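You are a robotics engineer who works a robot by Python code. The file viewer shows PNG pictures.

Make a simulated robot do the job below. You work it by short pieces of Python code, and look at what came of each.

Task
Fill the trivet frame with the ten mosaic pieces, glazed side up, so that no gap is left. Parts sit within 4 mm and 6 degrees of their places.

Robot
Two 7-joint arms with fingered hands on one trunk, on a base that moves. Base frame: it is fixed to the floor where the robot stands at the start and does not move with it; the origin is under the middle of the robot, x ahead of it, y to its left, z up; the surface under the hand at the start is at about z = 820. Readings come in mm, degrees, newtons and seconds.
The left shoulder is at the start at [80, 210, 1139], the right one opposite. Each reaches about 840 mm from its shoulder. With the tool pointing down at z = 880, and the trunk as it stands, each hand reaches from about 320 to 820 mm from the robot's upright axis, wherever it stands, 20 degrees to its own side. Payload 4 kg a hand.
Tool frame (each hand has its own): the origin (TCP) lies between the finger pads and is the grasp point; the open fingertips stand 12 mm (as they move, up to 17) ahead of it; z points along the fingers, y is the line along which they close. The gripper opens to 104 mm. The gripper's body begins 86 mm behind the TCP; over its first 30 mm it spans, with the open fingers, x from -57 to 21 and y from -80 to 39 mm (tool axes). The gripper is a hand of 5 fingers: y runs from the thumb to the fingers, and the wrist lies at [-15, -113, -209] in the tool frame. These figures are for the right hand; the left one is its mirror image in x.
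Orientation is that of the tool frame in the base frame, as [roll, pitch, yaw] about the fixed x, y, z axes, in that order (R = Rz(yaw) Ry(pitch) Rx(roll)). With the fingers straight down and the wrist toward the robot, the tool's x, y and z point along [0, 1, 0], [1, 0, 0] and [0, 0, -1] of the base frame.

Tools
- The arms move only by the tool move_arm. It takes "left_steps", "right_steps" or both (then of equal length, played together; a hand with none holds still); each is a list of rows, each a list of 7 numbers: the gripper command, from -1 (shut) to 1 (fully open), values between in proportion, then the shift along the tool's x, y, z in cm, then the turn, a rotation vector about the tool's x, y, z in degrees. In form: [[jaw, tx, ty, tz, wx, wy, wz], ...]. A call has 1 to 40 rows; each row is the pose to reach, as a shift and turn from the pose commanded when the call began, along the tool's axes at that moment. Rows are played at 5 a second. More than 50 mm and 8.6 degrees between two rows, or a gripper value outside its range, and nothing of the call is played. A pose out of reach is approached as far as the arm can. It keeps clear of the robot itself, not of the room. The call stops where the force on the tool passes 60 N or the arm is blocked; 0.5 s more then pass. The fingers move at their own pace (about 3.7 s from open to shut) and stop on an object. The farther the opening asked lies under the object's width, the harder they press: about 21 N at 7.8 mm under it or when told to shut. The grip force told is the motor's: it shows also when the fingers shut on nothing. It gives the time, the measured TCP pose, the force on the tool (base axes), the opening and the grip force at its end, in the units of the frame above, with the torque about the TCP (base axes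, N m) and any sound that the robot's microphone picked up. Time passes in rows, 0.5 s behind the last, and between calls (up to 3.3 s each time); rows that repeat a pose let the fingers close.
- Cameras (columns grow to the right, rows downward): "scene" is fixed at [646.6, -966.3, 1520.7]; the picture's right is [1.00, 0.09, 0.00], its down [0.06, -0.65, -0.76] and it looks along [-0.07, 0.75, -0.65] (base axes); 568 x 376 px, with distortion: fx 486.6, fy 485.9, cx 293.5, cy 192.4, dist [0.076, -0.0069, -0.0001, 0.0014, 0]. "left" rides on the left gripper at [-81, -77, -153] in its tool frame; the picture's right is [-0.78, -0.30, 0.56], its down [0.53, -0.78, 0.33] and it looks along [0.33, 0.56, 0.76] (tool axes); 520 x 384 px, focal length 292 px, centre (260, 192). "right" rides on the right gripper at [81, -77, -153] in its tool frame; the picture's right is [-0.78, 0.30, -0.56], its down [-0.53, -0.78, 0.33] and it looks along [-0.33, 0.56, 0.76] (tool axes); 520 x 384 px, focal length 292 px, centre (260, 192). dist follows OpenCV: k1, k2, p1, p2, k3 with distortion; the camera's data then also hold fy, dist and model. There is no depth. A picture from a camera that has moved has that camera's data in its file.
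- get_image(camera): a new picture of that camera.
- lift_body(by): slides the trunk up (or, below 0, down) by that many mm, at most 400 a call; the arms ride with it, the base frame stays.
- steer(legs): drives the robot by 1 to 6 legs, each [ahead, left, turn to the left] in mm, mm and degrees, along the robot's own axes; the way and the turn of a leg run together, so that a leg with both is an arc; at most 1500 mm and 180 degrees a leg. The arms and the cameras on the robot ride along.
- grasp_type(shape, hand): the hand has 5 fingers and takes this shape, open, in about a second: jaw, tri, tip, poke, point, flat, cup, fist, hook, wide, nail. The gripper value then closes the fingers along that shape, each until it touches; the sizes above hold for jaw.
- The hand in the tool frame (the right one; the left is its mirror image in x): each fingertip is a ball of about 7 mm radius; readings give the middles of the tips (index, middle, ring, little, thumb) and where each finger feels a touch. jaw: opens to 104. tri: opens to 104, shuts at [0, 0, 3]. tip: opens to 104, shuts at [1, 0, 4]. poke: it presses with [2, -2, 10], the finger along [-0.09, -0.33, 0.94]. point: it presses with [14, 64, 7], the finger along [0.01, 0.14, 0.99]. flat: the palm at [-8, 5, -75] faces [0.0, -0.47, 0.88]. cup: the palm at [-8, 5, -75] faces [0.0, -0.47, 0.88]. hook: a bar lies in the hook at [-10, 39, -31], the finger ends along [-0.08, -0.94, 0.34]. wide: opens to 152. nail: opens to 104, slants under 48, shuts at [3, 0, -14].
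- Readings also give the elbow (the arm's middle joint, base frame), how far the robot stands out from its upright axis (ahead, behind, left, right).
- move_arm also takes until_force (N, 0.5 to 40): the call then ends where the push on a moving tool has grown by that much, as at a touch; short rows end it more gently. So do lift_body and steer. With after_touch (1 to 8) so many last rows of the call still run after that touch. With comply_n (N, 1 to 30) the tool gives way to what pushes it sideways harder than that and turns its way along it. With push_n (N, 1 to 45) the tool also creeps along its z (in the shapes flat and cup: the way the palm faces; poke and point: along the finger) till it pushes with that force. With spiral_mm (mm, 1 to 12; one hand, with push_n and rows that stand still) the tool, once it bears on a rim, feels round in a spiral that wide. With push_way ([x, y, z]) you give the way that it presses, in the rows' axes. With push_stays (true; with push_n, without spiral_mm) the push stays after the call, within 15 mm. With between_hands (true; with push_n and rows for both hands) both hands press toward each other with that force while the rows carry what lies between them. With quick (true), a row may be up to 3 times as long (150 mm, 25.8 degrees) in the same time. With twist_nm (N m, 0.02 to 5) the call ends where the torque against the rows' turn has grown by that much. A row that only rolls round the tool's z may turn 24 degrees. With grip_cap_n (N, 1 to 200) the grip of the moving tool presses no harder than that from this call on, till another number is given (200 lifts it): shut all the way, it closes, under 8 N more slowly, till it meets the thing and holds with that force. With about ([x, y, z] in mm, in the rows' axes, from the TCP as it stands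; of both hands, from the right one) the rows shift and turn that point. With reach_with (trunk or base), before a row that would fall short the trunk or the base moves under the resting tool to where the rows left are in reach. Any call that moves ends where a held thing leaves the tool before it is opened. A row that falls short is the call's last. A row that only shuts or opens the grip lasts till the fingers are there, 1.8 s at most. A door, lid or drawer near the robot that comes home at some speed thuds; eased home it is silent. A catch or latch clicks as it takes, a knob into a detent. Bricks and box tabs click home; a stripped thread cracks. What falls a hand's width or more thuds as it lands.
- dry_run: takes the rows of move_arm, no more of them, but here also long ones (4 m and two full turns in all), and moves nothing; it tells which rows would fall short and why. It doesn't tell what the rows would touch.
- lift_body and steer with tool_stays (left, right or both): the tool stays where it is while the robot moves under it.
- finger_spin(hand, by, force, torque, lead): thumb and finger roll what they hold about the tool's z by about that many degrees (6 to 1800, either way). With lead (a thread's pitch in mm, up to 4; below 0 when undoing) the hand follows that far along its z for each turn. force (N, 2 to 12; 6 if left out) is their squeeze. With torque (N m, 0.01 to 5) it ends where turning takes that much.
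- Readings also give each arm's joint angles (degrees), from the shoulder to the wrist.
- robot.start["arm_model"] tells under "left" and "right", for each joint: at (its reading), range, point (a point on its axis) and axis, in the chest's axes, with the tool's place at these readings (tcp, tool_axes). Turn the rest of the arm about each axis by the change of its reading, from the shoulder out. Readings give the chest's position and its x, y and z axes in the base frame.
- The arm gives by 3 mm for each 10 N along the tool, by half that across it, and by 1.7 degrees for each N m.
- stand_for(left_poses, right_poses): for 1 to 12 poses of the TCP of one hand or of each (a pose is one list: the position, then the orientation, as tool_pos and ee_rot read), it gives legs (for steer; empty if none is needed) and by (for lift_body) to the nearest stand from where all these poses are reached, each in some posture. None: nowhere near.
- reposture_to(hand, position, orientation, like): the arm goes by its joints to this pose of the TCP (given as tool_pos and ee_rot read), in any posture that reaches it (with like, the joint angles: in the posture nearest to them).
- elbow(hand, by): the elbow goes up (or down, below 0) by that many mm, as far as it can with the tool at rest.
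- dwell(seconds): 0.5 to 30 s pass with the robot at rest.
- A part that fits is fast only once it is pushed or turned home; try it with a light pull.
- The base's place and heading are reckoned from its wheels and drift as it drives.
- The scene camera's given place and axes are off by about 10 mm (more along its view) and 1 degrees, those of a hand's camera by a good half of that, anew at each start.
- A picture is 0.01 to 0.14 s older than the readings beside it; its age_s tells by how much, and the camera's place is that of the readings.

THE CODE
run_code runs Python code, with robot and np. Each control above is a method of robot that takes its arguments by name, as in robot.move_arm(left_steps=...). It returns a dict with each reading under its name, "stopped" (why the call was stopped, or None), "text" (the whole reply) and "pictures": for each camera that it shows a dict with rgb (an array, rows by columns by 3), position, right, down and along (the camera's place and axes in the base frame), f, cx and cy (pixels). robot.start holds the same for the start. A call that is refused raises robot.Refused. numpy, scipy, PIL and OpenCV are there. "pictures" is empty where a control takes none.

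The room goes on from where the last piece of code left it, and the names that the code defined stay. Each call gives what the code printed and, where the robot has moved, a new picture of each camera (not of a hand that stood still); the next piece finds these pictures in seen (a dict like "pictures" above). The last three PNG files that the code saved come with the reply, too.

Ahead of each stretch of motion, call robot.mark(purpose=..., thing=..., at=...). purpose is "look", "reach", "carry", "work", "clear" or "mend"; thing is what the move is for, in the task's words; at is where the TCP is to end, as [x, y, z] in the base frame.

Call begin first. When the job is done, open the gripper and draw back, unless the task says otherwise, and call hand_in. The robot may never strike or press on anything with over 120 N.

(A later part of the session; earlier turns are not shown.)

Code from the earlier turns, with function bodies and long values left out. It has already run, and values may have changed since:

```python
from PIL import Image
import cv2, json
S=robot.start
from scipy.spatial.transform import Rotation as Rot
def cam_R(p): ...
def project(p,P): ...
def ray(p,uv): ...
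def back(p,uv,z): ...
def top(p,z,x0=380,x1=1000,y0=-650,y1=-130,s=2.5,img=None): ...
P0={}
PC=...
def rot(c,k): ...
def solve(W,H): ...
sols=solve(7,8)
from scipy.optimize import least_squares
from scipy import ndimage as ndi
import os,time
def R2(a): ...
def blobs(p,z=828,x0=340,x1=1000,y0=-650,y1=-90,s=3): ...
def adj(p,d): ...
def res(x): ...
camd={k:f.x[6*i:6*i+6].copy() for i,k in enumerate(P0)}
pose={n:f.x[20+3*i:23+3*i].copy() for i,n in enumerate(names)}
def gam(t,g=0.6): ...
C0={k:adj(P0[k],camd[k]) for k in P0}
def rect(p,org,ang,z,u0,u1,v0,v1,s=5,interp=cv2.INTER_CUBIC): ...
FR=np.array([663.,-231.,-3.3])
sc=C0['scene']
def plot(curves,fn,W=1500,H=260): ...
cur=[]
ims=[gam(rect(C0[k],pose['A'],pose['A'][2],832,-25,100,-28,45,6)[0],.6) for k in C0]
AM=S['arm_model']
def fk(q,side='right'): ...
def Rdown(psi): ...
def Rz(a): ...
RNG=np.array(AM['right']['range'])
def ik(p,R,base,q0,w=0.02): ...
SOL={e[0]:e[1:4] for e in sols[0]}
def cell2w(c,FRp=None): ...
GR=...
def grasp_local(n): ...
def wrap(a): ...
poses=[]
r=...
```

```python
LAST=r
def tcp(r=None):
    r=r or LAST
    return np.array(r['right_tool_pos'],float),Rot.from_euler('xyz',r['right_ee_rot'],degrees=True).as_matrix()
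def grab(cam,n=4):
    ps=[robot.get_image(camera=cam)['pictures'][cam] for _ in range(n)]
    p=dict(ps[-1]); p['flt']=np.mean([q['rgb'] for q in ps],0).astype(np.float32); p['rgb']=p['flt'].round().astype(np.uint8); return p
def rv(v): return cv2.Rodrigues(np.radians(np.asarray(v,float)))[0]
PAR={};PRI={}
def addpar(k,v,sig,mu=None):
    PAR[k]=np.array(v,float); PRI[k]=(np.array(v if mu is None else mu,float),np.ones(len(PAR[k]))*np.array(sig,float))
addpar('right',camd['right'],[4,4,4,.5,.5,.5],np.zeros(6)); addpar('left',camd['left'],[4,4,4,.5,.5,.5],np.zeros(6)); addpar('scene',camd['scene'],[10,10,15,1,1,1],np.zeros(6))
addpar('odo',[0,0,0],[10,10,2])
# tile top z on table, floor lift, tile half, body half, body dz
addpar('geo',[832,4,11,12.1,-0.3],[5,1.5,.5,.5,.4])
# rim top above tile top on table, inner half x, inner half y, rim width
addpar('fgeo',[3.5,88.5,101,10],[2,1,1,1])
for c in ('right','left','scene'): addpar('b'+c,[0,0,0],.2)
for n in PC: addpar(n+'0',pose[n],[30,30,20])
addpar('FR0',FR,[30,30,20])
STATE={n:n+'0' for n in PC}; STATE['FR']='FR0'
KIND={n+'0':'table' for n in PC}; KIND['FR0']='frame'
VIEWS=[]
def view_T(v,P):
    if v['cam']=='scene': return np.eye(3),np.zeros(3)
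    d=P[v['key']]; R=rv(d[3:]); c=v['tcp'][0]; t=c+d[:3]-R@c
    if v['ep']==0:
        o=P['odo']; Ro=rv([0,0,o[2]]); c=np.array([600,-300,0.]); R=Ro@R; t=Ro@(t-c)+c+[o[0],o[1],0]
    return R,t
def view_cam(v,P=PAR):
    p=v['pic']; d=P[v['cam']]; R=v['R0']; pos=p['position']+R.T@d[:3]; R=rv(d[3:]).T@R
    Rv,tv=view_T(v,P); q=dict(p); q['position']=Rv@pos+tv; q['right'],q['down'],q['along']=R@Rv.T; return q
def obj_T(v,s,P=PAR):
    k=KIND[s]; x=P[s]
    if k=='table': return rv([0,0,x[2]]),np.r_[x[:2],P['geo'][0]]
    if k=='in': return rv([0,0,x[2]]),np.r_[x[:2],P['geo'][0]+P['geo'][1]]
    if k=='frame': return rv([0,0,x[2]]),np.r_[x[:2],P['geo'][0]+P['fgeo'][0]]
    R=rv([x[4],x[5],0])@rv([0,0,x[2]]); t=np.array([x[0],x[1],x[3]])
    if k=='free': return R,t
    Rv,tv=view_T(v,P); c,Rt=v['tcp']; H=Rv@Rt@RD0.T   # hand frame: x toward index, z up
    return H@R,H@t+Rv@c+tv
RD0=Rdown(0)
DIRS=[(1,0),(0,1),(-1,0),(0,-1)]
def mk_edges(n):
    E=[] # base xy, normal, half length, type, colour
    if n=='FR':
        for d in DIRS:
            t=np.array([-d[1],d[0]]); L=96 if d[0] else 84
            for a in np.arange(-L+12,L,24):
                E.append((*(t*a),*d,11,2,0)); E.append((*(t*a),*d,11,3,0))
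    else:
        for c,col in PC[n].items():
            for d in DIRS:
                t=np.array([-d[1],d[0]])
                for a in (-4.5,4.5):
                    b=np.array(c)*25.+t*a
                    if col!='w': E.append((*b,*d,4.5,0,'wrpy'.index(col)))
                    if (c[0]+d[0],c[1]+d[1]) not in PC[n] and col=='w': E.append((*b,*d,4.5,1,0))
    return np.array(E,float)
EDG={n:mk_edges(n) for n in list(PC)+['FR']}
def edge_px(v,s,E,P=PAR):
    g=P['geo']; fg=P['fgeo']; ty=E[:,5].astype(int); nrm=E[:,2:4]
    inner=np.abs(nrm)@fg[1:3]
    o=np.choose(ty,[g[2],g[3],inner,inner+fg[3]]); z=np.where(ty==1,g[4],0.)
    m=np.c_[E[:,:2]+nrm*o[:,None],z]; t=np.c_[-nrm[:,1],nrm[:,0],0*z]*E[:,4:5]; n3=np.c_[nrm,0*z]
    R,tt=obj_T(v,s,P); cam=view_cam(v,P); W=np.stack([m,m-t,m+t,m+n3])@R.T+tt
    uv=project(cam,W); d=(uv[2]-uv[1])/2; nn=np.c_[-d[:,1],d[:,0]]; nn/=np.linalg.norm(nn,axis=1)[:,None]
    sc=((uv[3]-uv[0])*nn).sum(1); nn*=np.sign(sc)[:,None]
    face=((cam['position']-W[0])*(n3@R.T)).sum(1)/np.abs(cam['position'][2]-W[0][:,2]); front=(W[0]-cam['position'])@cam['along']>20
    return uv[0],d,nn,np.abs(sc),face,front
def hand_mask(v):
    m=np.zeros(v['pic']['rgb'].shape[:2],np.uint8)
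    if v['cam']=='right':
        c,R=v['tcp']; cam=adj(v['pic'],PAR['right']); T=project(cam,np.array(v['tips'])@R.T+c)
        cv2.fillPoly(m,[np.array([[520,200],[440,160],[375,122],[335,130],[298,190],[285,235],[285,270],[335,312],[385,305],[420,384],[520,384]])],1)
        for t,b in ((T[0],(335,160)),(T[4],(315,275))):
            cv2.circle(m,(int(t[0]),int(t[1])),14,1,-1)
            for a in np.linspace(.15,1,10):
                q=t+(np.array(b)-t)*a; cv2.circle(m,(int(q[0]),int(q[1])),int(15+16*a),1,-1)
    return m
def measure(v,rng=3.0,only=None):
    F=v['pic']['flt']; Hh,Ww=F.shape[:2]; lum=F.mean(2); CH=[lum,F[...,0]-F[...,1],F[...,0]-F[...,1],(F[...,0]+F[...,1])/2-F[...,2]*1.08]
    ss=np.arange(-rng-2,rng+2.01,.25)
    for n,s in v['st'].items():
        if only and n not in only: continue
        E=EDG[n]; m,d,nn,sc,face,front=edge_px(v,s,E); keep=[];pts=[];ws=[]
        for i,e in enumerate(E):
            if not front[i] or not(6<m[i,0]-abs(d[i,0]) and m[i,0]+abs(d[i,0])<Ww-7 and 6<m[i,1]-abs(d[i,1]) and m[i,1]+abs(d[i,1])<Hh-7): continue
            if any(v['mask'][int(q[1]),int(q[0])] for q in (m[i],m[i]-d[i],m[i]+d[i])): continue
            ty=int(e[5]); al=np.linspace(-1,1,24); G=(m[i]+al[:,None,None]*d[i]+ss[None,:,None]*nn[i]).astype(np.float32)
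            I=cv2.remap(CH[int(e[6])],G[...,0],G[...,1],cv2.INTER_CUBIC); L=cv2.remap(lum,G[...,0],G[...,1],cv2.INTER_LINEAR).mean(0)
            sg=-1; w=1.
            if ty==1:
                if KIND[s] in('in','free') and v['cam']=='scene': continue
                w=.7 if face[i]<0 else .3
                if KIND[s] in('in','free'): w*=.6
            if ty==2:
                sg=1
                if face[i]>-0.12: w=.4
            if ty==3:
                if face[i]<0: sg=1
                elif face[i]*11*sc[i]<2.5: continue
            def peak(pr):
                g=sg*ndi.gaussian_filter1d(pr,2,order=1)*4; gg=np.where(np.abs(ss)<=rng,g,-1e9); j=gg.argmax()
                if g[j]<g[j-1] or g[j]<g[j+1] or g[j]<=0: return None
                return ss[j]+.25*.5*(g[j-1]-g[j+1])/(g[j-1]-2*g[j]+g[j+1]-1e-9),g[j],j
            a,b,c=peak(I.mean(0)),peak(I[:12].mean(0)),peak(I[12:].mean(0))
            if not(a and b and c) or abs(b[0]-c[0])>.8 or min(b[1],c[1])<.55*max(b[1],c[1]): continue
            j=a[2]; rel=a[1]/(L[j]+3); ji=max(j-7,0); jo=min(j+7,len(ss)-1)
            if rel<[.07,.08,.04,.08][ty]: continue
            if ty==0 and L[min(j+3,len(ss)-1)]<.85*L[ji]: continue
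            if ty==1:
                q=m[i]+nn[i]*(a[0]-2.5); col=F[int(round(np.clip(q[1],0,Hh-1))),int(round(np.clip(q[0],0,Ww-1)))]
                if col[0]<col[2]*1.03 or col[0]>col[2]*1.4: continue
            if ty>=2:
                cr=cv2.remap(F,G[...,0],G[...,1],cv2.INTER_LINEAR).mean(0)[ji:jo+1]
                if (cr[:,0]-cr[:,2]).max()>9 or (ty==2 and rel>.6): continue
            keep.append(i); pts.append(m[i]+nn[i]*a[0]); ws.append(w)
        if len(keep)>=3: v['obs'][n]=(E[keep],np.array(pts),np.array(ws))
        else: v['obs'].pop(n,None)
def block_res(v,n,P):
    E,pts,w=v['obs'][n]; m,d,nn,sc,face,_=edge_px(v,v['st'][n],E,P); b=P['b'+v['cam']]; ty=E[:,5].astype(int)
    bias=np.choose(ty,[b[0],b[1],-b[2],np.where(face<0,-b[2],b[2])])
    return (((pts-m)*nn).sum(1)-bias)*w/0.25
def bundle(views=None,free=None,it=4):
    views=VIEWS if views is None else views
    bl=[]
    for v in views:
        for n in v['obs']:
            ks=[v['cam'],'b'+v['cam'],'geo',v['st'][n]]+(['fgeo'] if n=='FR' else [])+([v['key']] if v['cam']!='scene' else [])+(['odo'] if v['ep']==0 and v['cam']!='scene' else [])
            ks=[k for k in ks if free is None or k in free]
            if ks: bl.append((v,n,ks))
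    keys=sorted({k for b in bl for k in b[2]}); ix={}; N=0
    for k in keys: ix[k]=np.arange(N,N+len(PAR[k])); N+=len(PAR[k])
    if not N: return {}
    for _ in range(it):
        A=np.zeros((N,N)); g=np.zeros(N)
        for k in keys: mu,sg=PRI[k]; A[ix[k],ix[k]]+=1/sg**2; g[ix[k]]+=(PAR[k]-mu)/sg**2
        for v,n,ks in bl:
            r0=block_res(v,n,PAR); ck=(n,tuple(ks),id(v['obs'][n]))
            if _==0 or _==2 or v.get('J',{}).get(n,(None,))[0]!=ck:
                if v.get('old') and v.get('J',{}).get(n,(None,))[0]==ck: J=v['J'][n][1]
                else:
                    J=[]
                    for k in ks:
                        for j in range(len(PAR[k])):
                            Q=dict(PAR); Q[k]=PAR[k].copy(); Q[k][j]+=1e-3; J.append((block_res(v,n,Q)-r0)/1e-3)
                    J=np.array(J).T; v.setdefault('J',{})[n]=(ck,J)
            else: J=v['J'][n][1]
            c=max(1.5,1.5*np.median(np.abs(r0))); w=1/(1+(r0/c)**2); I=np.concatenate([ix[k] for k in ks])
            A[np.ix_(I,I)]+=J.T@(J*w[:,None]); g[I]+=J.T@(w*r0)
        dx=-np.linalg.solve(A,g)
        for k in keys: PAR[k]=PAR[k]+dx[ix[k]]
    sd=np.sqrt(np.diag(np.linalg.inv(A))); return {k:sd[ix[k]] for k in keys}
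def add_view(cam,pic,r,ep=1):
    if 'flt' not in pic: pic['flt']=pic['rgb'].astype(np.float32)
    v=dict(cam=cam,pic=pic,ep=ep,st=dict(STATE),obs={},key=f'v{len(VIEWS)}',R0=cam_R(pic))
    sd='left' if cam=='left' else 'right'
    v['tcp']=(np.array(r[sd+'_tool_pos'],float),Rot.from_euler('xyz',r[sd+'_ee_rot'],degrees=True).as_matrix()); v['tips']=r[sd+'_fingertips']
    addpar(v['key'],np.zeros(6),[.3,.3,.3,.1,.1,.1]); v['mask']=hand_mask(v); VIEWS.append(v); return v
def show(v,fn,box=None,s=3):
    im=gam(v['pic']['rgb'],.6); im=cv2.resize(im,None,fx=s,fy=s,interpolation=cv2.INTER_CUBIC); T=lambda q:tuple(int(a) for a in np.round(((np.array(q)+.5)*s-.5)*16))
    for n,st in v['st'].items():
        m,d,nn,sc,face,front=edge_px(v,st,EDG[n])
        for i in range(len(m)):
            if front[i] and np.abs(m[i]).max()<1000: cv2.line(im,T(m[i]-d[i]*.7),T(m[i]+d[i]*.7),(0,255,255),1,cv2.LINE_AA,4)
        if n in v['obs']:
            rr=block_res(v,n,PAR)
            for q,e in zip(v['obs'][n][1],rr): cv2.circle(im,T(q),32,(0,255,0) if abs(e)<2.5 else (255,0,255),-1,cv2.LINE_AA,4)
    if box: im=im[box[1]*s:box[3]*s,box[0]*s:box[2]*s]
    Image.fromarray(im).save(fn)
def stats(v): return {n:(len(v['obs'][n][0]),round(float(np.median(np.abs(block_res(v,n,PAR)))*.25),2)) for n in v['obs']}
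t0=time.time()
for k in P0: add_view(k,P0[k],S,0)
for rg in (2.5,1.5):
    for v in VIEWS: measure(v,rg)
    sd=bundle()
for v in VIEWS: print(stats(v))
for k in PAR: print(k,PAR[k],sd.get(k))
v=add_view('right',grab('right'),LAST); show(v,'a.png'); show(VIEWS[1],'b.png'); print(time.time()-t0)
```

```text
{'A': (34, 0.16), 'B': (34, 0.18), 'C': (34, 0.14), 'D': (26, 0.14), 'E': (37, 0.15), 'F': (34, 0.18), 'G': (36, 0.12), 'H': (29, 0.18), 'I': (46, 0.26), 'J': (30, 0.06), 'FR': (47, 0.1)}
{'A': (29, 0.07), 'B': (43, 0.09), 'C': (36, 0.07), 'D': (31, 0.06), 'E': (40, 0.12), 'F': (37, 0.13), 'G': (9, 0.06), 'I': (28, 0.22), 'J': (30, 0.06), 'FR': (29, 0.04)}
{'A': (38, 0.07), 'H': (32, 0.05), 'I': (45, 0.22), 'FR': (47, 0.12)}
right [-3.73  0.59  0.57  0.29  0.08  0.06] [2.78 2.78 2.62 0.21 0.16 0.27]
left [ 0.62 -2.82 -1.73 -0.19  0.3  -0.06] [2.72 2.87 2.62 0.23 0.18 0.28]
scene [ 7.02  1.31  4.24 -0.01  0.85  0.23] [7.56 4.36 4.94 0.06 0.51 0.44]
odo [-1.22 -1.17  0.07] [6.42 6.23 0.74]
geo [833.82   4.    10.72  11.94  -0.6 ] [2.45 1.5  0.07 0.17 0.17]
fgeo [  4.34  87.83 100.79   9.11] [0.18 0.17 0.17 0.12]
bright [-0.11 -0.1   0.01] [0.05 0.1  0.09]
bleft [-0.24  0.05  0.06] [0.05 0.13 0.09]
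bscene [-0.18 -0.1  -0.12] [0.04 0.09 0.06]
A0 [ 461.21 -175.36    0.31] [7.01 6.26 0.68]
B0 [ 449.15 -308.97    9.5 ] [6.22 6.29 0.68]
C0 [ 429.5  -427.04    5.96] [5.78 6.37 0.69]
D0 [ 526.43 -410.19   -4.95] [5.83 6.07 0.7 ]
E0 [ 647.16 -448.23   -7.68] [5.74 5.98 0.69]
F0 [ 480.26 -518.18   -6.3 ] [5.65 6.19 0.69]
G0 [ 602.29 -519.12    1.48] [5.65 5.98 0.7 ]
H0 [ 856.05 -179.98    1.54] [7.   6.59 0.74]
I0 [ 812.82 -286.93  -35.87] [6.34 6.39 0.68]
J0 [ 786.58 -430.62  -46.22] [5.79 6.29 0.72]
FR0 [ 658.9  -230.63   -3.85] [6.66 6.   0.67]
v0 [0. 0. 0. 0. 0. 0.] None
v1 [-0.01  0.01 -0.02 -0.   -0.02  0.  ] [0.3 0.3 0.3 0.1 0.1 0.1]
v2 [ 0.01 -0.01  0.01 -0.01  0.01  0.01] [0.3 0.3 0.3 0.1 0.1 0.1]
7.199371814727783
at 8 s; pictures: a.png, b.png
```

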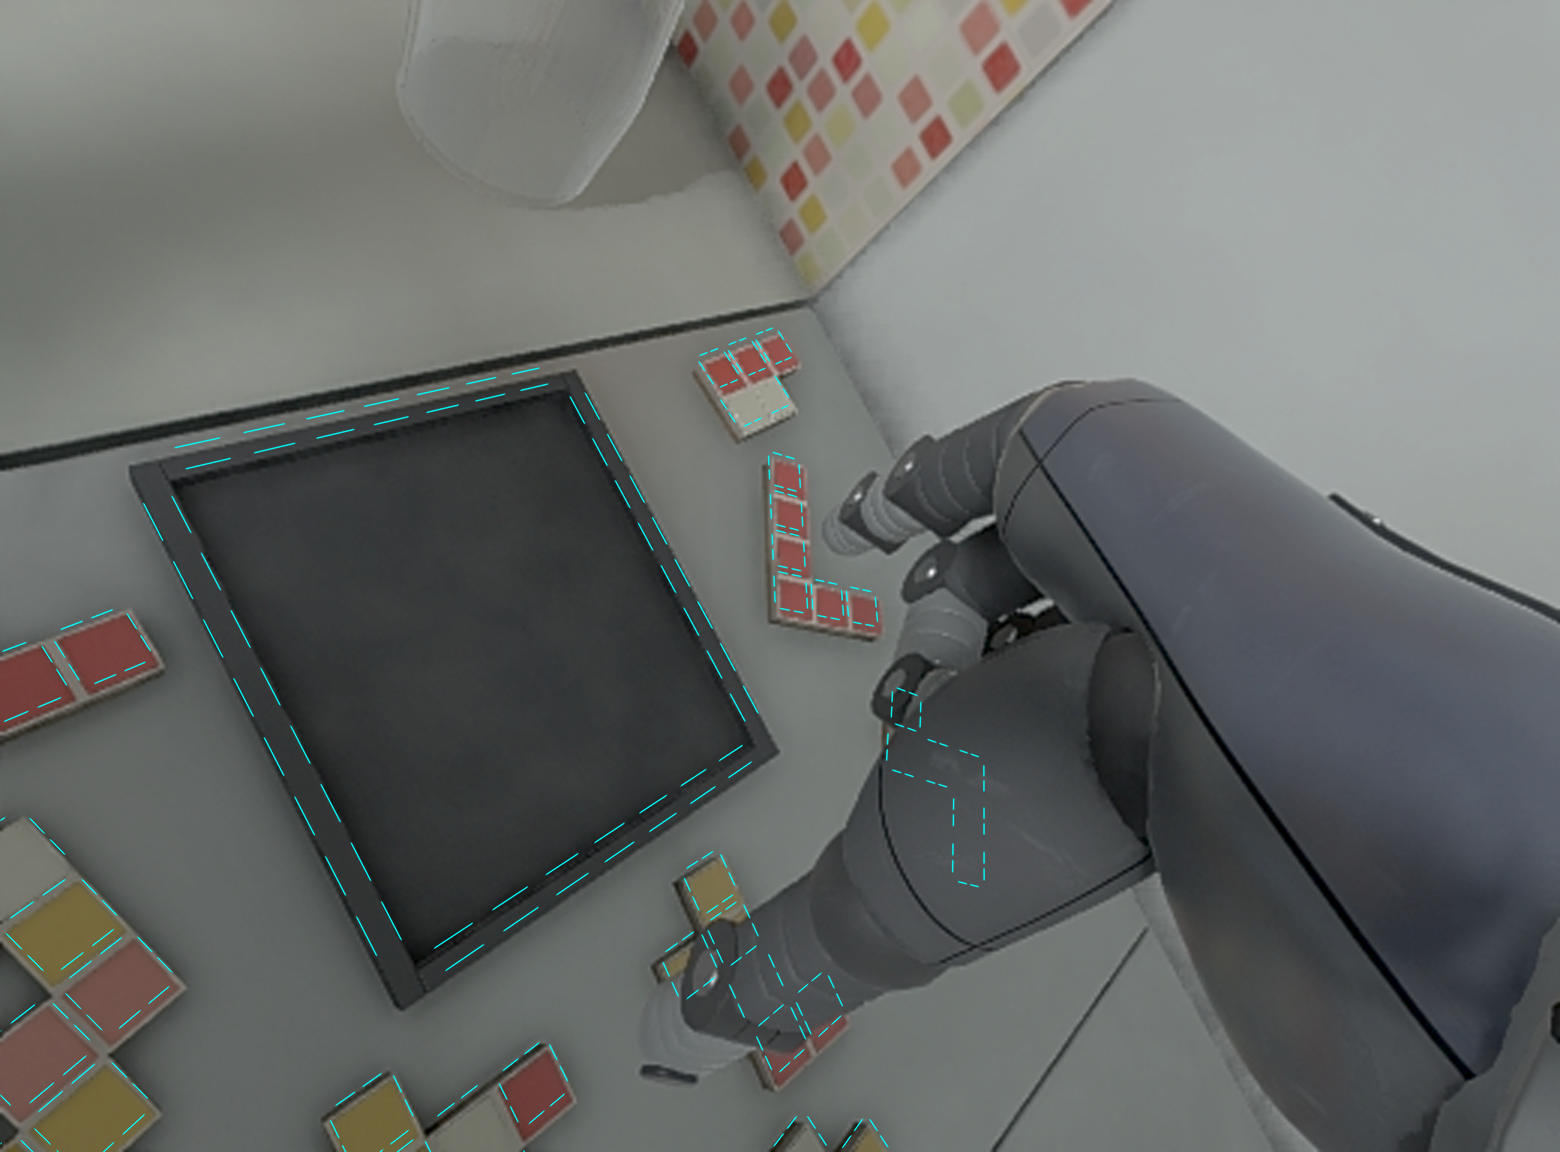

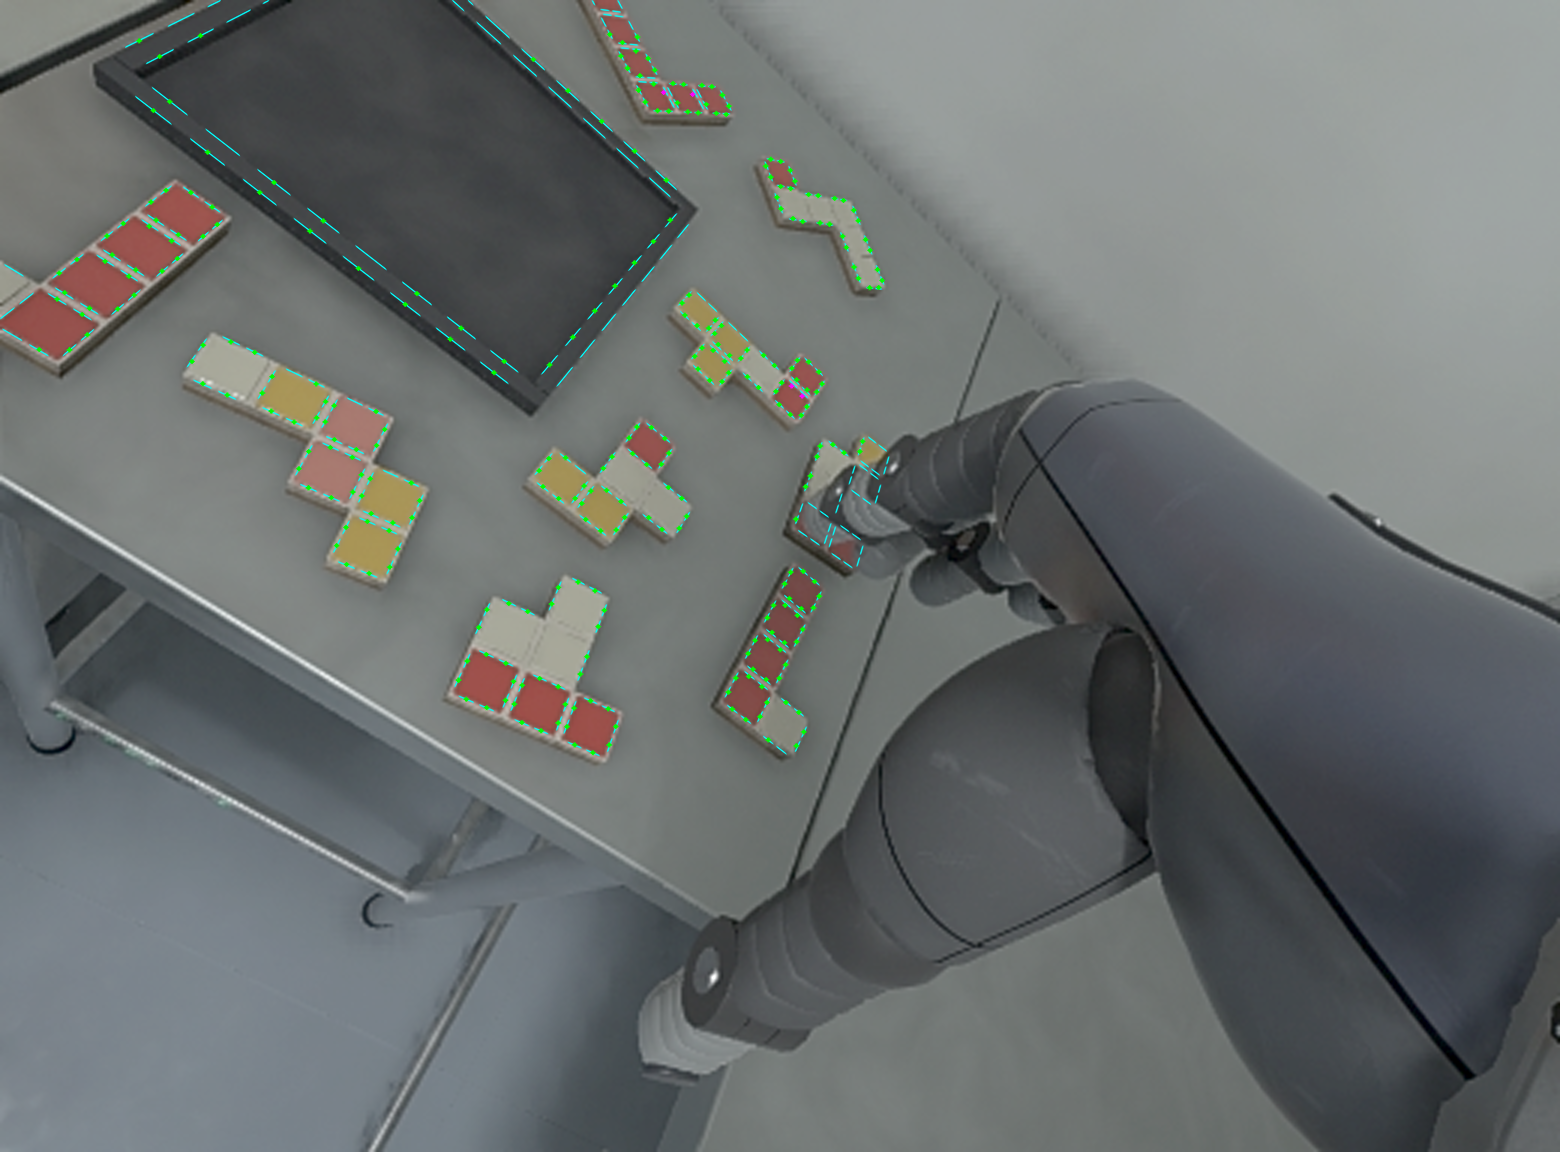

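```python
def coarse(v,names_,R=10):
    # best image shift for the coloured tiles
    F=v['pic']['flt']; ch=ndi.gaussian_filter(np.clip((F[...,0]-F[...,2])/(F[...,0]+10)-.2,0,.2),.7); I=[];O=[]
    for n in names_:
        E=EDG[n]; E=E[E[:,5]==0]; m,d,nn,sc,face,fr=edge_px(v,v['st'][n],E)
        for i in range(len(m)):
            if fr[i] and R+4<m[i,0]<F.shape[1]-R-5 and R+4<m[i,1]<F.shape[0]-R-5 and not v['mask'][int(m[i,1]),int(m[i,0])]: I.append(m[i]-nn[i]*1.7*sc[i]); O.append(m[i]+nn[i]*1.7*sc[i])
    I=np.array(I);O=np.array(O); best=(-1,0,0)
    for dx in np.arange(-R,R+.1,.5):
        for dy in np.arange(-R,R+.1,.5):
            s=ndi.map_coordinates(ch,[I[:,1]+dy,I[:,0]+dx],order=1).mean()-ndi.map_coordinates(ch,[O[:,1]+dy,O[:,0]+dx],order=1).mean()
            if s>best[0]: best=(s,dx,dy)
    return best
def measure_shift(v,sh,rg,only=None):
    v['pic']['cx']+=sh[1]; v['pic']['cy']+=sh[2]
    try: measure(v,rg,only)
    finally: v['pic']['cx']-=sh[1]; v['pic']['cy']-=sh[2]
sh=coarse(v,list(PC)); print(sh); measure_shift(v,sh,3); bundle(); measure(v,1.5); sd=bundle(); print(stats(v))
for k in ['right','odo','geo','fgeo','H0','FR0']: print(k,PAR[k],sd[k])
def rows_to(pts,Rs,gs):
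    c,R=tcp(); return [[float(np.clip(g,-1,1)),*(R.T@(p-c)/10).tolist(),*Rot.from_matrix(R.T@Q).as_rotvec(degrees=True).tolist()] for p,Q,g in zip(pts,Rs,gs)]
GRIP=1.0
def plan(p1,R1,g1=None,up=0,down=0,vmax=42,wmax=7.6,nmin=3,gspan=(0,1)):
    # smooth path: leaves upward (up) and arrives downward (down), turning on the way
    c,R=tcp(); p1=np.array(p1,float); g1=GRIP if g1 is None else g1
    u=np.linspace(0,1,400)[:,None]; a=c+[0,0,up]; b=p1+[0,0,down]
    B=[c,c+(a-c)*.7,a,b,p1+(b-p1)*.7,p1]; from math import comb
    P=sum(comb(5,i)*u**i*(1-u)**(5-i)*B[i] for i in range(6)); w=(10*u**3-15*u**4+6*u**5)[:,0]
    dv=Rot.from_matrix(R1@R.T).as_rotvec(degrees=True)
    cost=np.r_[0,np.cumsum(np.maximum(np.linalg.norm(np.diff(P,axis=0)*[1,1,1.5],axis=1)/vmax,np.diff(w)*np.linalg.norm(dv)/wmax))]+np.arange(400)*1e-9
    for n in range(nmin,41):
        sp=np.minimum(1,np.minimum(np.arange(n)+.6,n-np.arange(n)-.4)/2.6)
        if sp.sum()>=cost[-1]: break
    s=np.cumsum(sp)/sp.sum(); j=np.interp(s*cost[-1],cost,np.arange(400))
    pts=np.stack([np.interp(j,np.arange(400),P[:,i]) for i in range(3)],1); ww=np.interp(j,np.arange(400),w)
    return rows_to(pts,[rv(dv*x)@R for x in ww],GRIP+(g1-GRIP)*np.clip((s-gspan[0])/(gspan[1]-gspan[0]),0,1))
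def brief(r):
    print('t',r['clock'],'stop:',r['stopped'],'pos',r['right_tool_pos'],'rot',r['right_ee_rot'],'F',r['right_wrist_force'],'w',r['right_width'],'grip',r['right_grip_force'],'tips',r['right_fingertips'][0],r['right_fingertips'][4],'elb',r['right_elbow'],'q',r['right_joint angles'])
    for k in r:
        if k not in S and k!='pictures' and not k.startswith('left'): print('   ',k,r[k])
def run(rows,**kw):
    global LAST,GRIP
    LAST=robot.move_arm(right_steps=rows,**kw); GRIP=rows[-1][0]; brief(LAST); return LAST
def grasp_w(n):
    g,h,w=grasp_local(n); x=PAR[STATE[n]]; return x[:2]+R2(x[2])@g,wrap(x[2]+h),w
gp,ga,gw=grasp_w('H'); print(gp,ga)
rows=plan([*gp,872],Rdown(ga),g1=0.2,down=40,gspan=(0,.8)); print(len(rows)); d=robot.dry_run(right_steps=rows); print(d['text'])
```

```text
(np.float32(0.12714723), np.float64(1.5), np.float64(3.0))
{'A': (11, 0.06), 'B': (24, 0.11), 'D': (12, 0.13), 'E': (12, 0.12), 'H': (32, 0.05), 'I': (46, 0.17), 'FR': (46, 0.14)}
right [-3.45  0.28  1.4   0.43 -0.01  0.02] [2.62 2.61 2.5  0.18 0.13 0.23]
odo [-2.06 -4.75 -0.35] [1.52 1.76 0.14]
geo [833.78   4.    10.93  11.98  -0.63] [2.44 1.5  0.05 0.15 0.16]
fgeo [  4.42  87.89 100.86   9.1 ] [0.18 0.13 0.14 0.09]
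H0 [ 857.24 -183.82    1.15] [2.71 3.2  0.38]
FR0 [ 659.61 -233.42   -4.16] [2.66 2.76 0.31]
[ 869.68 -180.57] 1.145618202838108
12
every row is in reach
right fingertips at the last pose, as now bent (base frame): [[927.0, -179.0, 872.0], [865.0, -189.0, 921.0], [862.0, -205.0, 929.0], [862.0, -217.0, 936.0], [809.0, -182.0, 872.0]]
at 10 s; pictures: scene
```

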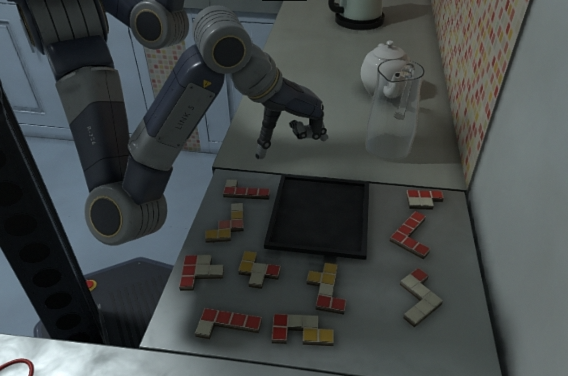

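```python
robot.mark(purpose='reach',thing='mosaic piece 1 (red and white P shape)',at=[*gp.round(1).tolist(),835])
r=run(rows)
def look(fn='a.png',box=(100,60,420,384),full=True,rg=2.5):
    v=add_view('right',grab('right'),LAST); sh=coarse(v,[n for n in PC if KIND[v['st'][n]]!='hand'],6); measure_shift(v,sh,rg)
    fr=None if full else {v['key'],*v['st'].values()}
    bundle(free=fr,it=3); measure(v,1.5); sd=bundle(it=3); print(sh[1:],stats(v),PAR[v['key']]); show(v,fn,box,4)
    for u in VIEWS[:-1]: u['old']=True
    return v,sd
v,sd=look()
for k in ['right','geo','fgeo','H0','FR0','bright']: print(k,PAR[k],sd[k])
print(r['text'])
```

```text
t 13.6 stop: None pos [869.2, -181.8, 872.0] rot [-179.9, 0.2, 91.2] F [0.4, 0.6, 0.3] w 63.0 grip 0.0 tips [0.2, 38.7, 3.7] [0.2, -39.1, 3.1] elb [487.2, -333.6, 1051.8] q [41.0, 53.4, -47.9, 52.2, 20.0, -59.9, 27.8]
    right joints allow a turn about the tool's z of [60.0, -60.0]
(np.float64(-1.0), np.float64(-6.0)) {'H': (14, 0.21), 'I': (7, 0.24)} [-0.16 -0.1  -0.06  0.13 -0.01 -0.17]
right [ 3.01  3.01  4.7   0.52 -0.06  0.07] [1.72 2.1  2.15 0.13 0.1  0.16]
geo [833.86   4.    10.9   11.86  -0.7 ] [2.44 1.5  0.05 0.14 0.16]
fgeo [  4.45  87.98 100.94   9.1 ] [0.18 0.13 0.14 0.09]
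H0 [ 862.51 -187.65    1.18] [1.86 1.26 0.25]
FR0 [ 665.08 -238.19   -3.95] [1.75 1.5  0.19]
bright [-0.21 -0.05  0.05] [0.04 0.1  0.08]
clock: 13.6
left_tool_pos: [538.9, 79.9, 1188.2]
left_ee_rot: [180.0, 0.0, 120.1]
left_wrist_force: [-0.5, -0.5, -0.1]
left_ft_torque: [0.0, -0.02, -0.03]
left_width: 103.7
left_grip_force: 0.0
left_shape: jaw
left_fingertips: [[-5.5, 57.4, 2.9], [11.0, 59.4, 3.8], [27.7, 60.0, -0.1], [42.9, 57.2, -19.1], [0.5, -59.2, 1.7]]
left_joint angles: [-49.6, 71.7, 16.2, 85.3, -43.2, -115.5, 6.8]
left_elbow: [313.0, -12.6, 1128.5]
right_tool_pos: [869.2, -181.8, 872.0]
right_ee_rot: [-179.9, 0.2, 91.2]
right_wrist_force: [0.4, 0.6, 0.3]
right_ft_torque: [-0.03, -0.03, -0.01]
right_width: 63.0
right_grip_force: 0.0
right_shape: tip
right_fingertips: [[0.2, 38.7, 3.7], [-8.8, -3.8, -47.3], [-24.9, -7.1, -54.8], [-36.2, -8.7, -62.5], [0.2, -39.1, 3.1]]
right_joint angles: [41.0, 53.4, -47.9, 52.2, 20.0, -59.9, 27.8]
right_elbow: [487.2, -333.6, 1051.8]
right joints allow a turn about the tool's z of: [60.0, -60.0]
trunk travel left (down, up): [-614.0, 226.0]
robot x, y, heading: [90.2, -131.6, 30.5]
stands out: [708.0, 270.0, 299.0, 498.0]
chest position: [92.1, -136.3, 1239.5]
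chest axes: [[0.8647, 0.5023, -0.0029], [-0.5023, 0.8647, 0.0016], [0.0033, 0.0, 1.0]]
at 14 s; pictures: scene, right, a.png
```

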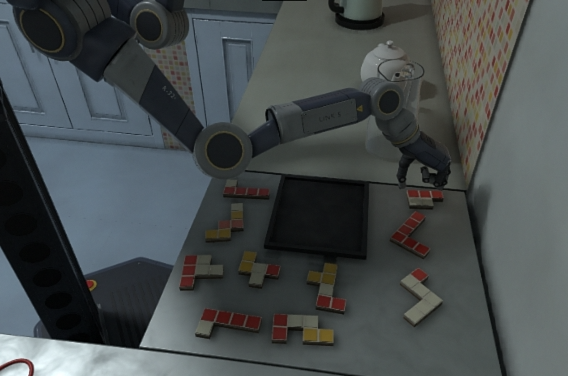

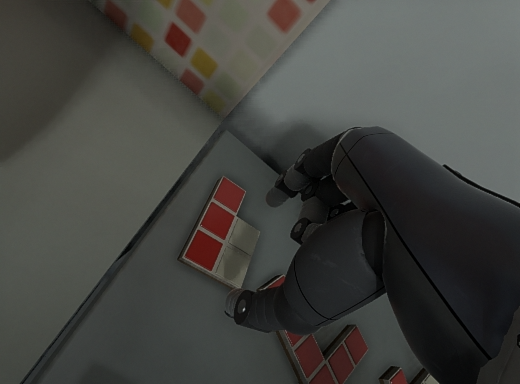

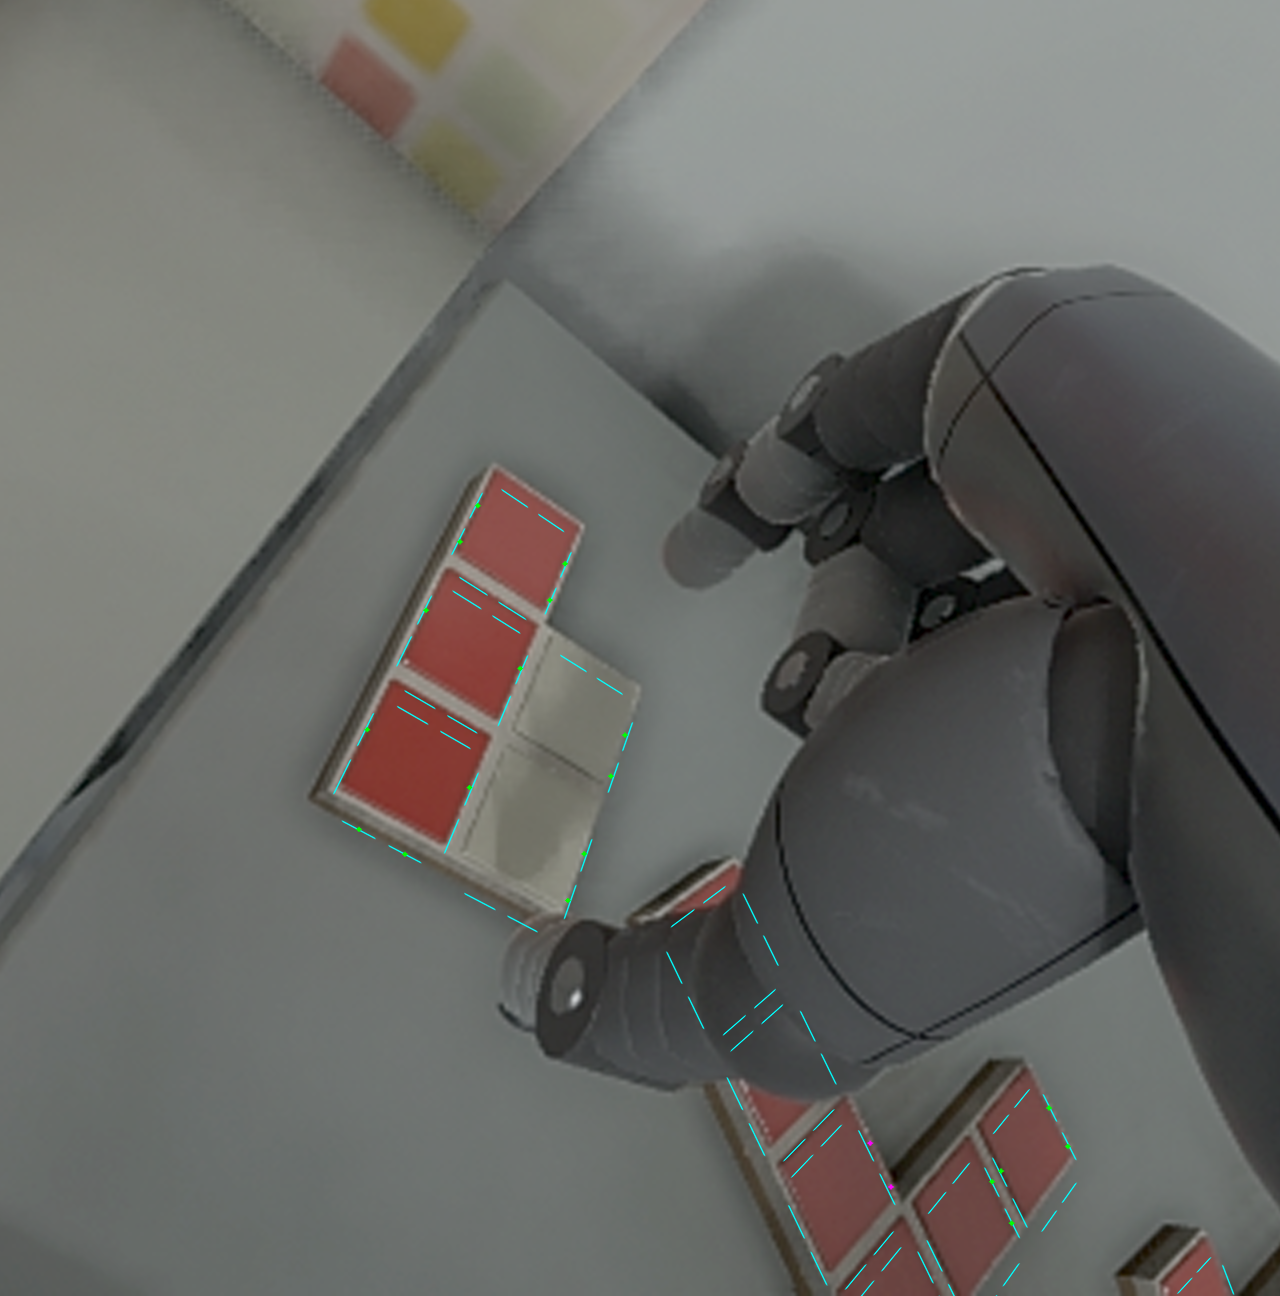

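```python
v['obs']={}
for n in 'HI':
    sh=coarse(v,[n],12); print(sh); measure_shift(v,sh,2.5,[n])
bundle(); measure(v,1.5); sd=bundle(); print(stats(v),PAR[v['key']])
for k in ['right','left','odo','geo','fgeo','H0','FR0','bright','v3']: print(k,PAR[k],sd[k])
def show(v,fn,box=None,s=3,g=.6):
    im=gam(v['pic']['rgb'],g); im=cv2.resize(im,None,fx=s,fy=s,interpolation=cv2.INTER_CUBIC); T=lambda q:tuple(int(a) for a in np.round(((np.array(q)+.5)*s-.5)*16))
    for n,st in v['st'].items():
        m,d,nn,sc,face,front=edge_px(v,st,EDG[n])
        for i in range(len(m)):
            if front[i] and np.abs(m[i]).max()<1000: cv2.line(im,T(m[i]-d[i]*.5),T(m[i]+d[i]*.5),(0,255,255),1,cv2.LINE_AA,4)
        if n in v['obs']:
            rr=block_res(v,n,PAR)
            for q,e in zip(v['obs'][n][1],rr): cv2.circle(im,T(q),32,(0,255,0) if abs(e)<2.5 else (255,0,255),-1,cv2.LINE_AA,4)
    if v['cam']=='right':
        c,R=v['tcp']; cam=adj(v['pic'],PAR['right'])
        for t in (v['tips'][0],v['tips'][4]):
            w=R@np.array(t)+c; cv2.circle(im,T(project(cam,w)),int(16*s*7*cam['f']/((w-cam['position'])@cam['along'])),(255,255,0),1,cv2.LINE_AA,4)
    if box: im=im[box[1]*s:box[3]*s,box[0]*s:box[2]*s]
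    Image.fromarray(im).save(fn)
show(v,'a.png',(150,130,420,384),5)
Image.fromarray(gam(v['pic']['rgb'])).crop((170,165,300,330)).resize((1040,1320),Image.BICUBIC).save('b.png')
E,pts,w=v['obs']['H']; print(np.c_[E[:,:4],E[:,5],block_res(v,'H',PAR)*.25/w])
```

```text
(np.float32(0.18329996), np.float64(2.0), np.float64(-4.5))
(np.float32(0.1341413), np.float64(-2.0), np.float64(-5.0))
{'H': (31, 0.06), 'I': (26, 0.11)} [-0.29 -0.14  0.53 -0.13  0.01 -0.02]
right [7.41 5.18 5.98 0.36 0.11 0.03] [1.67 2.09 2.13 0.12 0.1  0.15]
left [  8.23 -10.74  -4.02  -0.1    0.33  -0.21] [1.94 2.33 2.42 0.17 0.14 0.19]
odo [ 4.09 -1.74 -0.37] [0.94 1.66 0.13]
geo [833.49   4.    10.93  11.99  -0.64] [2.44 1.5  0.04 0.13 0.15]
fgeo [  4.43  88.17 101.14   9.12] [0.18 0.12 0.14 0.09]
H0 [ 867.33 -194.05    1.07] [1.84 1.14 0.23]
FR0 [ 668.84 -243.61   -4.22] [1.73 1.41 0.19]
bright [-0.2  -0.08  0.05] [0.04 0.09 0.08]
v3 [ 0.27  0.16 -0.7   0.1  -0.    0.02] [0.29 0.3  0.22 0.07 0.07 0.08]
[[ 0.   20.5   1.    0.    0.    0.05]
 [ 0.   29.5   1.    0.    0.    0.05]
 [ 4.5  25.    0.    1.    0.   -0.25]
 [-4.5  25.    0.    1.    0.   -0.21]
 [ 0.   29.5  -1.    0.    0.   -0.17]
 [ 0.   20.5  -1.    0.    0.   -0.17]
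 [-4.5  25.    0.   -1.    0.   -0.1 ]
 [ 4.5  25.    0.   -1.    0.   -0.11]
 [25.   20.5   1.    0.    0.   -0.05]
 [25.   29.5   1.    0.    0.   -0.01]
 [29.5  25.    0.    1.    0.   -0.1 ]
 [20.5  25.    0.    1.    0.   -0.17]
 [25.   29.5  -1.    0.    0.    0.01]
 [25.   20.5  -1.    0.    0.    0.06]
 [20.5  25.    0.   -1.    0.   -0.13]
 [29.5  25.    0.   -1.    0.   -0.08]
 [50.   20.5   1.    0.    0.    0.02]
 [50.   29.5   1.    0.    0.    0.04]
 [54.5  25.    0.    1.    0.   -0.03]
 [45.5  25.    0.    1.    0.   -0.06]
 [50.   29.5  -1.    0.    0.    0.17]
 [50.   20.5  -1.    0.    0.    0.23]
 [45.5  25.    0.   -1.    0.   -0.02]
 [54.5  25.    0.   -1.    0.   -0.01]
 [ 0.   -4.5  -1.    0.    1.   -0.09]
 [-4.5   0.    0.   -1.    1.    0.03]
 [ 4.5   0.    0.   -1.    1.   -0.1 ]
 [25.   -4.5   1.    0.    1.   -0.06]
 [25.    4.5   1.    0.    1.    0.02]
 [20.5   0.    0.   -1.    1.   -0.23]
 [29.5   0.    0.   -1.    1.   -0.08]]
at 14 s; pictures: a.png, b.png
```

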